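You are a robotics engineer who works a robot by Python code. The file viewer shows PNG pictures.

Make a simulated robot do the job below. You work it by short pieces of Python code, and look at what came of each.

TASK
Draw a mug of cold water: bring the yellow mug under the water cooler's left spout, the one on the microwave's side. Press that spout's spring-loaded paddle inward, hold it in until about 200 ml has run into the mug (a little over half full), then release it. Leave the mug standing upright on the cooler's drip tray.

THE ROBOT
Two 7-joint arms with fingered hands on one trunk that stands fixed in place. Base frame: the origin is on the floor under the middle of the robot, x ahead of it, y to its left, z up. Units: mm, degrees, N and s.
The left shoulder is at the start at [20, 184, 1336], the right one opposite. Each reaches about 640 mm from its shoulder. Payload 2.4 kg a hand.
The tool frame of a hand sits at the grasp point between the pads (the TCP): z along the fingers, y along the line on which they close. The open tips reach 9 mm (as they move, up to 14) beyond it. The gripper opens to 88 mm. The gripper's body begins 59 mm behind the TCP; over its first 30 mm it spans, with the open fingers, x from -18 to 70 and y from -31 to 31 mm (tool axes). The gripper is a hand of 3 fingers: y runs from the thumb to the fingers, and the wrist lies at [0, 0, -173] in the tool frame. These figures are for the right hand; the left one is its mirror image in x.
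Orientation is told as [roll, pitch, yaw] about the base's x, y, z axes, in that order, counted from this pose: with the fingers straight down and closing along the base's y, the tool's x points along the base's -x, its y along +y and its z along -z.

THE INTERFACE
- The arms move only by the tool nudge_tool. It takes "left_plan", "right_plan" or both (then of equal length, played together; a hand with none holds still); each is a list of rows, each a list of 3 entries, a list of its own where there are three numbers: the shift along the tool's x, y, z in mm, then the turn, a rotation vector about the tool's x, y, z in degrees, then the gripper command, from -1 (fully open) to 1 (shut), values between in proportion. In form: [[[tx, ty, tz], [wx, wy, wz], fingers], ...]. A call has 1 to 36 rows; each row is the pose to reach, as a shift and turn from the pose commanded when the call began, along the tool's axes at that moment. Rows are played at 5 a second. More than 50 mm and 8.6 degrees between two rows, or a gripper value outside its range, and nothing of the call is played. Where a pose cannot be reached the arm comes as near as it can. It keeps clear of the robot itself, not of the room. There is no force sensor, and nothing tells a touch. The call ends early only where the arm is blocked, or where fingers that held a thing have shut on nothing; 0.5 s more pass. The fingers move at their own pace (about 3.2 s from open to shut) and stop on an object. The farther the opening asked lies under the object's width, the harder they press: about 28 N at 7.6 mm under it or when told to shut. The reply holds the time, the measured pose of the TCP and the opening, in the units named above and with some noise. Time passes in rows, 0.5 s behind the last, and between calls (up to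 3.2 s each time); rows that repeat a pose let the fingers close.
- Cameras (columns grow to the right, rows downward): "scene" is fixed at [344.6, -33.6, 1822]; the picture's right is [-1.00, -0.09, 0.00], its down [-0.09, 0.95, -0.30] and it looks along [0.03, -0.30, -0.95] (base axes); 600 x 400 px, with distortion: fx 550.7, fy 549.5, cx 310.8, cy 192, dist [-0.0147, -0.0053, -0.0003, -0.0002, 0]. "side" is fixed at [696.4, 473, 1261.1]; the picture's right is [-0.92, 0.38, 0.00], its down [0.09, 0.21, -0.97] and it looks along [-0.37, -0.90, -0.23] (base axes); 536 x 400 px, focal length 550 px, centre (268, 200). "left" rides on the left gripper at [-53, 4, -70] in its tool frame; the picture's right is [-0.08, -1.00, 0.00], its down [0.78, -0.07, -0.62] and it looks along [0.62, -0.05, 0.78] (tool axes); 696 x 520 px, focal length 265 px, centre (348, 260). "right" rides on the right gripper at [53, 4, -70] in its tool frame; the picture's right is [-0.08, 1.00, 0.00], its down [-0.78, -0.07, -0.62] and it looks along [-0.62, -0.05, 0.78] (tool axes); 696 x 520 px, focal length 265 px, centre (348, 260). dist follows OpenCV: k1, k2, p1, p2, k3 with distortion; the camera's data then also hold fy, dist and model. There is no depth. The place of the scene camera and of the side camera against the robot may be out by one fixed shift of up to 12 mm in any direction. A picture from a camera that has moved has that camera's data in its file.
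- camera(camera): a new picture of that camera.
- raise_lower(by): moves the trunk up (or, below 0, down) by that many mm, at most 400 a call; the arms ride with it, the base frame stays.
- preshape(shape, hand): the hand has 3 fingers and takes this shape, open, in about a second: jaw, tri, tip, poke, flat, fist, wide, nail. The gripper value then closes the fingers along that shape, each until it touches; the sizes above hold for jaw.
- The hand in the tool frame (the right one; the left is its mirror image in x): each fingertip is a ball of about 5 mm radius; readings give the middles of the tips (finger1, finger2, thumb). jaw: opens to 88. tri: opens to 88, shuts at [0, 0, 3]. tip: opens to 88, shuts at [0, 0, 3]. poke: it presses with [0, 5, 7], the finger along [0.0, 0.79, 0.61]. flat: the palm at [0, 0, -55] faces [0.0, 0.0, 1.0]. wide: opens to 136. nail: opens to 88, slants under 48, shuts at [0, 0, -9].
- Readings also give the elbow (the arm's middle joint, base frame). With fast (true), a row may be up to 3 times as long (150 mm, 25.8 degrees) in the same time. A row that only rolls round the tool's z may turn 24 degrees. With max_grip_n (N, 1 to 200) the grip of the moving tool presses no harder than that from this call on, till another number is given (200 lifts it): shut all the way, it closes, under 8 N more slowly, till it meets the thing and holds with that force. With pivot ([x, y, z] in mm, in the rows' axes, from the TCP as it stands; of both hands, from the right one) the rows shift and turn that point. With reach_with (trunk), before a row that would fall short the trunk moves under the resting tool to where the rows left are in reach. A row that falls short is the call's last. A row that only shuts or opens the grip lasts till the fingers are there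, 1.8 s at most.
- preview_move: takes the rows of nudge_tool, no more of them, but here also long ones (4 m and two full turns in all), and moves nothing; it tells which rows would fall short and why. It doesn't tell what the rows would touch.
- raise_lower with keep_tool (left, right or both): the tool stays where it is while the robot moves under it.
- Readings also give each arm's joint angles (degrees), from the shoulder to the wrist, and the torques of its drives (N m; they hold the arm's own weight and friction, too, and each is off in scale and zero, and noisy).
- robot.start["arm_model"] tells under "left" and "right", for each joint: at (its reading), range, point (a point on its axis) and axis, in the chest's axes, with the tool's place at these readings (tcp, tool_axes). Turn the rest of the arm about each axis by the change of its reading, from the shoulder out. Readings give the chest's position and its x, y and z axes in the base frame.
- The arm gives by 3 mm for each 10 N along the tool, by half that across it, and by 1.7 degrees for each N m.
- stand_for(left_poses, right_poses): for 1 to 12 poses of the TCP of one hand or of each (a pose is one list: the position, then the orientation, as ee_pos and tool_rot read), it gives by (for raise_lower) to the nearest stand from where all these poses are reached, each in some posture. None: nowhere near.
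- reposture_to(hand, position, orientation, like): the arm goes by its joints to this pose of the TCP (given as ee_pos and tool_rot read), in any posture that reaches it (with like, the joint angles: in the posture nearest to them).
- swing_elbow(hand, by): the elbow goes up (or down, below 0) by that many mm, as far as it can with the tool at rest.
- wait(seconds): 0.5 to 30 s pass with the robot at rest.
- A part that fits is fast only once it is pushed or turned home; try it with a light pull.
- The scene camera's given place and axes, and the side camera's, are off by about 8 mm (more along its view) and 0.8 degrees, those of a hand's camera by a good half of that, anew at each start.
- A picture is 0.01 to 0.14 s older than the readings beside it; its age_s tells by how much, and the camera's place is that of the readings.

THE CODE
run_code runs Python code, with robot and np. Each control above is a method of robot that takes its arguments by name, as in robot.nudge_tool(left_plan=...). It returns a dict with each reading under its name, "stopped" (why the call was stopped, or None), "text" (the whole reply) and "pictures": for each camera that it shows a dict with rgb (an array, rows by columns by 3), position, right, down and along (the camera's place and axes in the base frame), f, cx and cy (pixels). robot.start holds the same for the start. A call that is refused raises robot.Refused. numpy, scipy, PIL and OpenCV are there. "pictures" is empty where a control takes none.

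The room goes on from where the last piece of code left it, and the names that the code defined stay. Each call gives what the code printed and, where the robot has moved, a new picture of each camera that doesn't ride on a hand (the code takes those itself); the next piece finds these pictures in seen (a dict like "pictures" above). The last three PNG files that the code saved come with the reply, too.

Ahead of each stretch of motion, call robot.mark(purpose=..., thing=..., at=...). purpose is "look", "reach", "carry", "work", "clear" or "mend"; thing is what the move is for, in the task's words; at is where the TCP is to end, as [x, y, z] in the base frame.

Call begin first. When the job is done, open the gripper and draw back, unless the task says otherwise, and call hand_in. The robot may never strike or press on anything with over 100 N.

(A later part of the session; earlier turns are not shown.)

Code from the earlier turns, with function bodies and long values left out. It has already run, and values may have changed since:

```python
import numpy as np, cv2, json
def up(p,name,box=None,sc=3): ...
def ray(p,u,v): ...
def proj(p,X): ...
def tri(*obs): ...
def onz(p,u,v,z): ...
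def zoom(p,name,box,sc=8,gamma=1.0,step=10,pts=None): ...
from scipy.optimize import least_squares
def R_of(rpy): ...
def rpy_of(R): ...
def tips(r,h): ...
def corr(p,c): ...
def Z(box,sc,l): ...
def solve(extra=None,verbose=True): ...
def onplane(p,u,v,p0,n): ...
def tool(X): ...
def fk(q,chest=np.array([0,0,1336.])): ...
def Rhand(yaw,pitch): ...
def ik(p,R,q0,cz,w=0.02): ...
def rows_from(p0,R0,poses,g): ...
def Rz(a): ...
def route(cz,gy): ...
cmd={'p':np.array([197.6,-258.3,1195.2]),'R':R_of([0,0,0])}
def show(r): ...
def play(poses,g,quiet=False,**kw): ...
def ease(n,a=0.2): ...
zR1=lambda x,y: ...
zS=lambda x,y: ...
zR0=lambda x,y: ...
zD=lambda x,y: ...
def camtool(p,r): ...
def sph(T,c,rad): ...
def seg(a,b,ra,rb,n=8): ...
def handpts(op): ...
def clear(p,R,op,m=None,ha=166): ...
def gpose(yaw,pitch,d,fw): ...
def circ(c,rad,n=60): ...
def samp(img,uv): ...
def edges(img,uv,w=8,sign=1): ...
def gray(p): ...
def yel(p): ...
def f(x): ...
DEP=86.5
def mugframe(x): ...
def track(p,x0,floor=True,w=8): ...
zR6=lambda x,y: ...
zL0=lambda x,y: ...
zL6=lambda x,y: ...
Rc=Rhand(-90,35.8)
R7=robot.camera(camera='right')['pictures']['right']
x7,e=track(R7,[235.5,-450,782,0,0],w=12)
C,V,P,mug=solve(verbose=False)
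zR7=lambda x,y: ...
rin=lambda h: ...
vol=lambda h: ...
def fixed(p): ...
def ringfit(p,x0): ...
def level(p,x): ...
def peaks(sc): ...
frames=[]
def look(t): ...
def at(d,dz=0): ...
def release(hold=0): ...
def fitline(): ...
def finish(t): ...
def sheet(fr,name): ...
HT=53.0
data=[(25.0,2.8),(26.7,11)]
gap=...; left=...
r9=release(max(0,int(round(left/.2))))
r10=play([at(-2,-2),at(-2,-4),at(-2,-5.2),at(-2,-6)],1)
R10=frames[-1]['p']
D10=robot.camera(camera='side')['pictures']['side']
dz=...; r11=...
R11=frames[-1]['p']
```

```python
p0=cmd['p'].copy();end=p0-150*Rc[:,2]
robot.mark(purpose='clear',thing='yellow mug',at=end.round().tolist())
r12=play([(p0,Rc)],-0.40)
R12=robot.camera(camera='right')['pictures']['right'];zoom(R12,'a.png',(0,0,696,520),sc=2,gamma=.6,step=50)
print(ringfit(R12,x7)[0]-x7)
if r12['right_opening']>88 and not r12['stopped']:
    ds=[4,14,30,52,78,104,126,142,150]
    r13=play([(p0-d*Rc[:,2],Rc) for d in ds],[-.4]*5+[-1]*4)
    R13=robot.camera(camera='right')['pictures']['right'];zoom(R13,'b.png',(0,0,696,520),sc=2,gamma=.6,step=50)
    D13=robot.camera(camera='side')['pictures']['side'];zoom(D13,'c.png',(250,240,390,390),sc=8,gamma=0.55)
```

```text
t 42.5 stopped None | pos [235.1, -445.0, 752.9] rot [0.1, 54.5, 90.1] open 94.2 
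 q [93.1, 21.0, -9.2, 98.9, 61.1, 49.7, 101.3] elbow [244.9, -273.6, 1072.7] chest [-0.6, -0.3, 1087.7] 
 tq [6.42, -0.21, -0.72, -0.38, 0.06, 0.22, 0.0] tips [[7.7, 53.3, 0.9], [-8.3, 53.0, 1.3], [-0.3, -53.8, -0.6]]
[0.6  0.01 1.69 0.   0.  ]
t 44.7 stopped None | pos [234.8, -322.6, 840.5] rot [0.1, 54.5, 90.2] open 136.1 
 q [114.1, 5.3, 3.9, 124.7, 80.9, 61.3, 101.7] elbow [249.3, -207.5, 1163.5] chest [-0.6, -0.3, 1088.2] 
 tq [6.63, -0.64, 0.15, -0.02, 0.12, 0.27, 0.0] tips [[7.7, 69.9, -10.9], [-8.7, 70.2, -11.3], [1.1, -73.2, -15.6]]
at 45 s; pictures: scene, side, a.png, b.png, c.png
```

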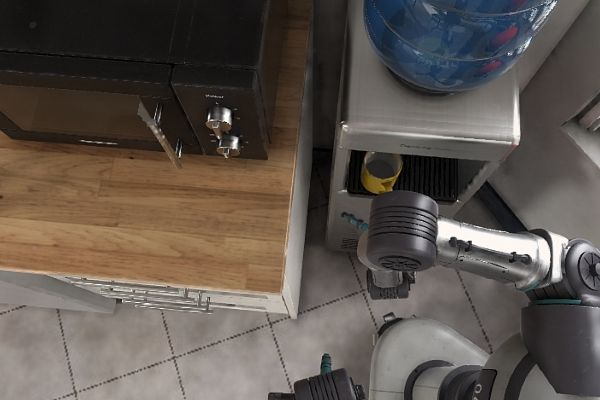

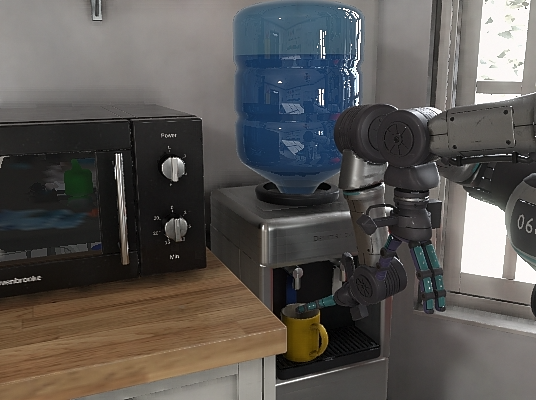

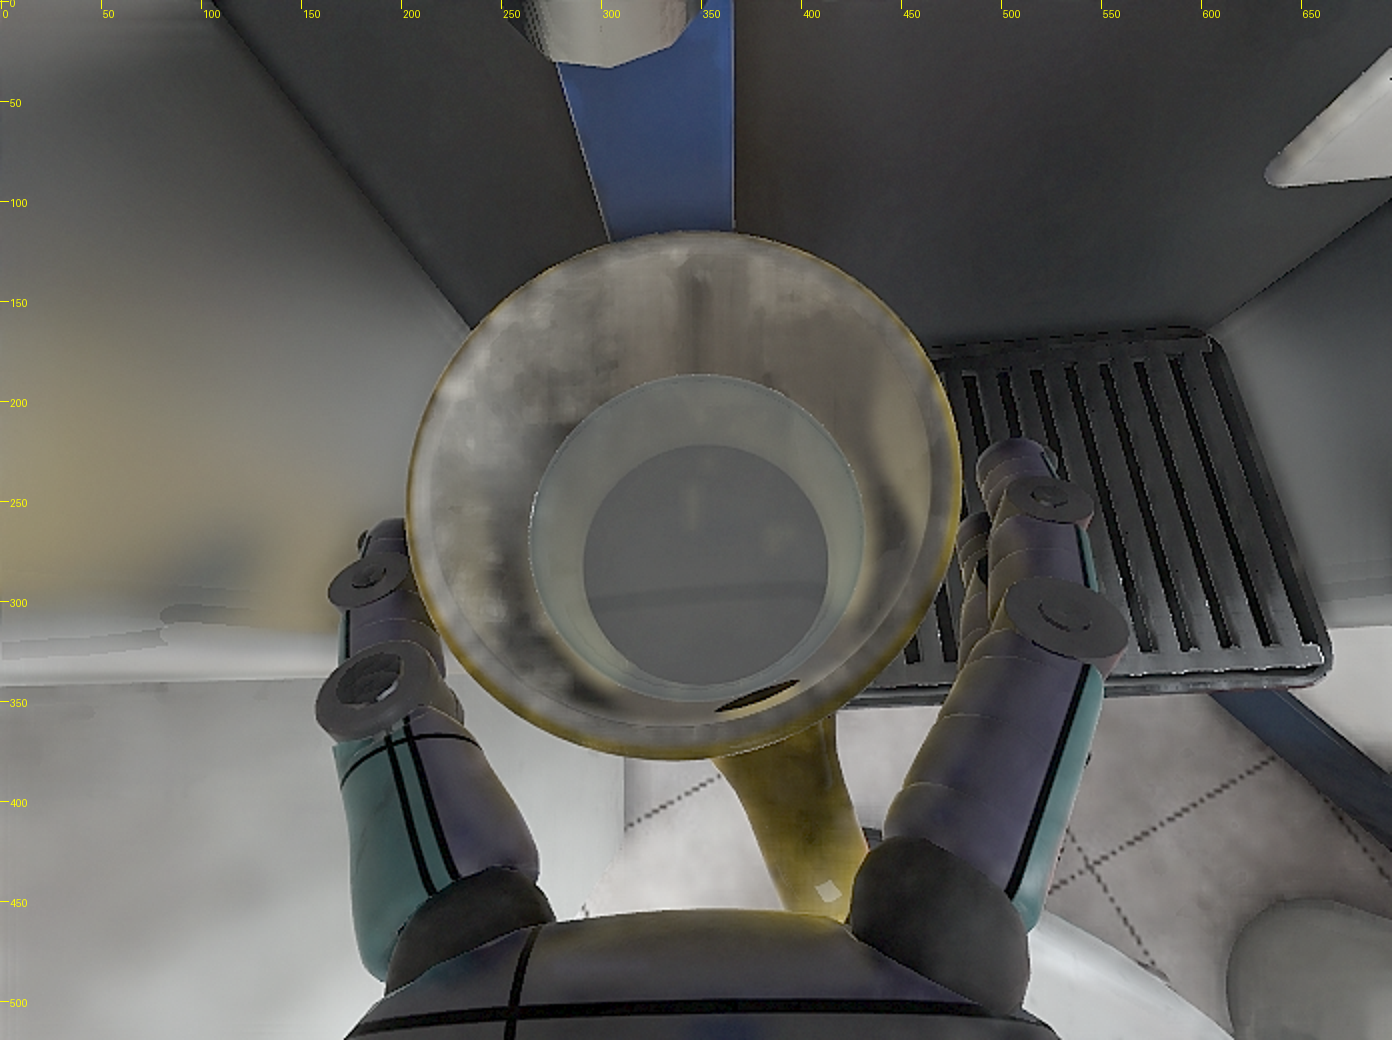

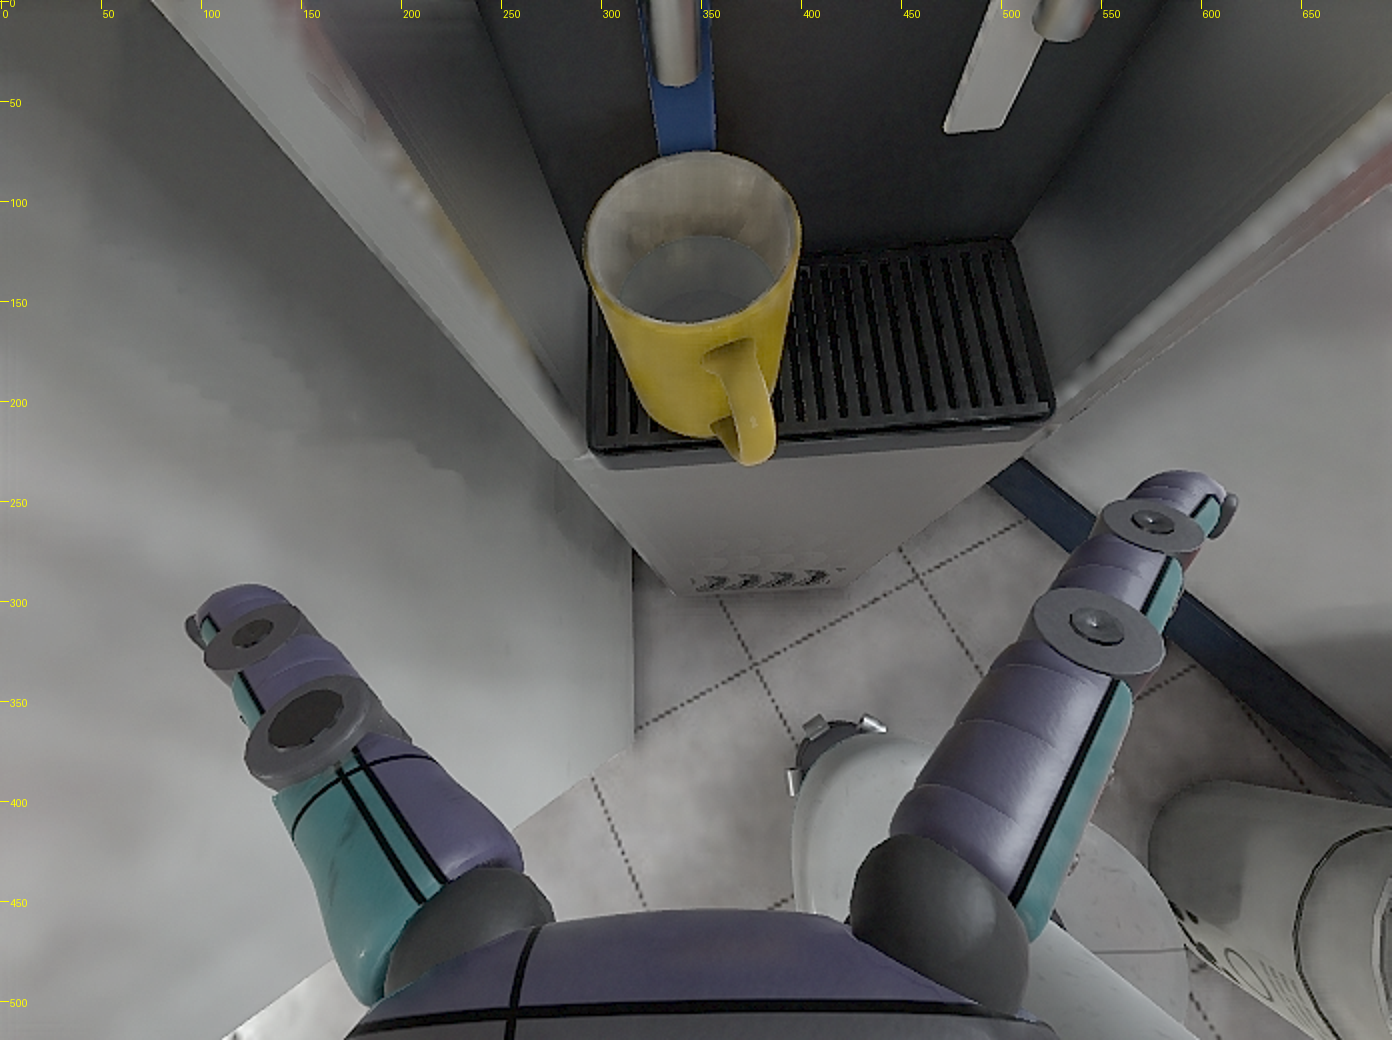

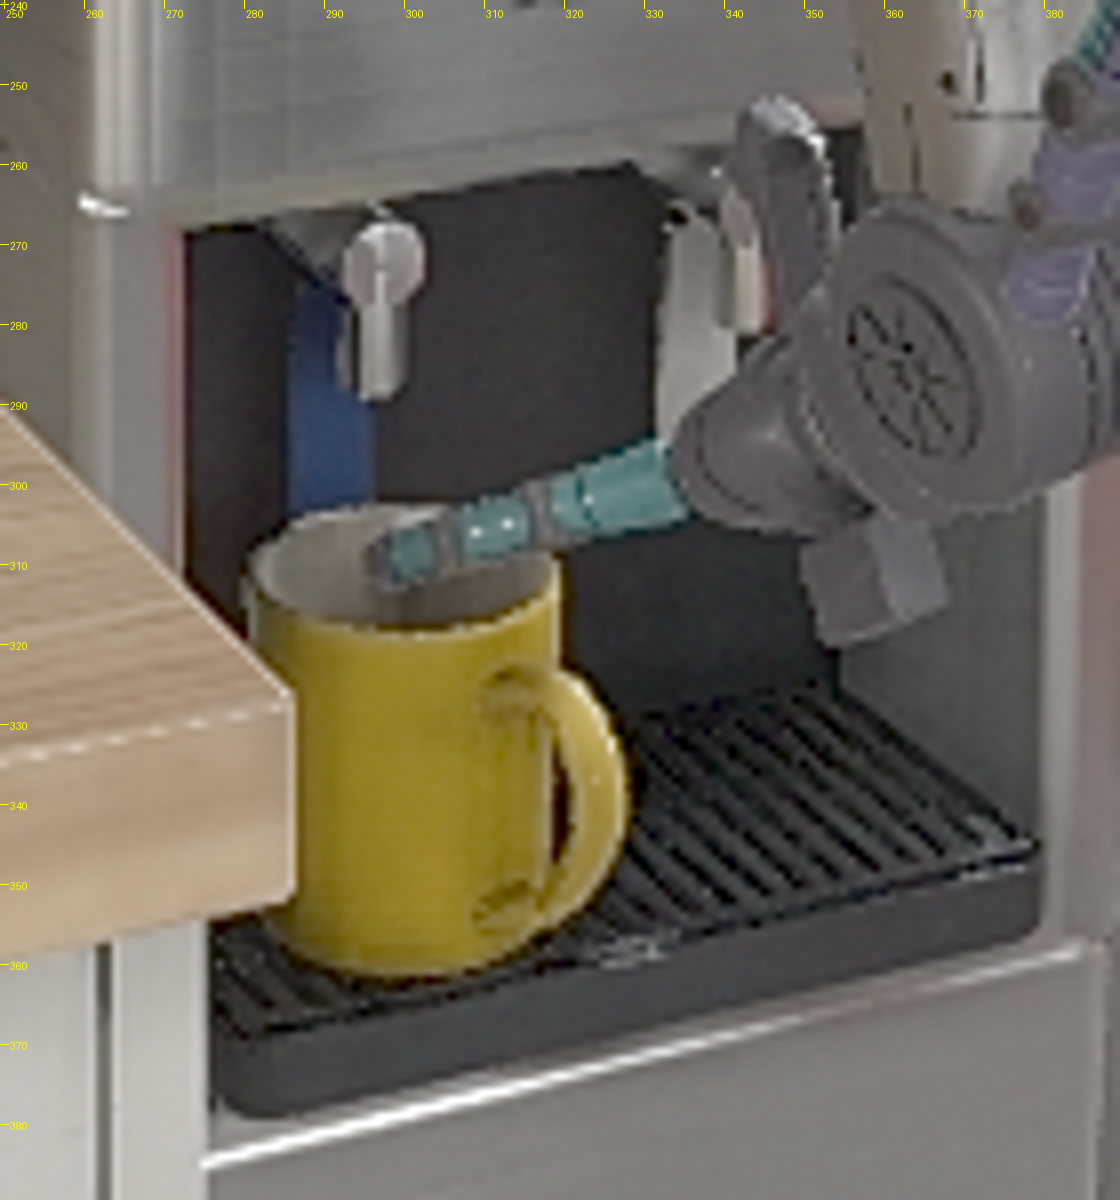

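```python
x,e=ringfit(R12,x7);print(peaks(level(R12,x)[0]))
Q=corr(R13,C['right'])
rp=[(700,151),(630,173),(592,215),(586,250),(770,175),(798,212),(801,235)]
o=least_squares(lambda c:[np.linalg.norm(onz(Q,u/2,v/2,c[2])[:2]-c[:2])-39.5 for u,v in rp]+[np.linalg.norm(onz(Q,342,161.5,c[2]+1.3)[:2]-c[:2])-37],[235,-449,773]);c=o.x;print(c)
for h in(49,51,53,55): print(h,round(vol(h)),round(np.linalg.norm(onz(Q,350,117.7,c[2]+1.4-DEP+h)[:2]-c[:2]),1),round(rin(h),1))
```

```text
[(12, 0.81, 0.7), (51, 0.6, 0.44)]
[ 235.59 -449.78  774.04]
49 182 35.1 34.9
51 189 33.2 34.9
53 197 31.3 35.0
55 205 29.4 35.0
at 45 s; pictures: none, as the robot has not moved
```

Request:
hand_in()

```text
Handed in.
```

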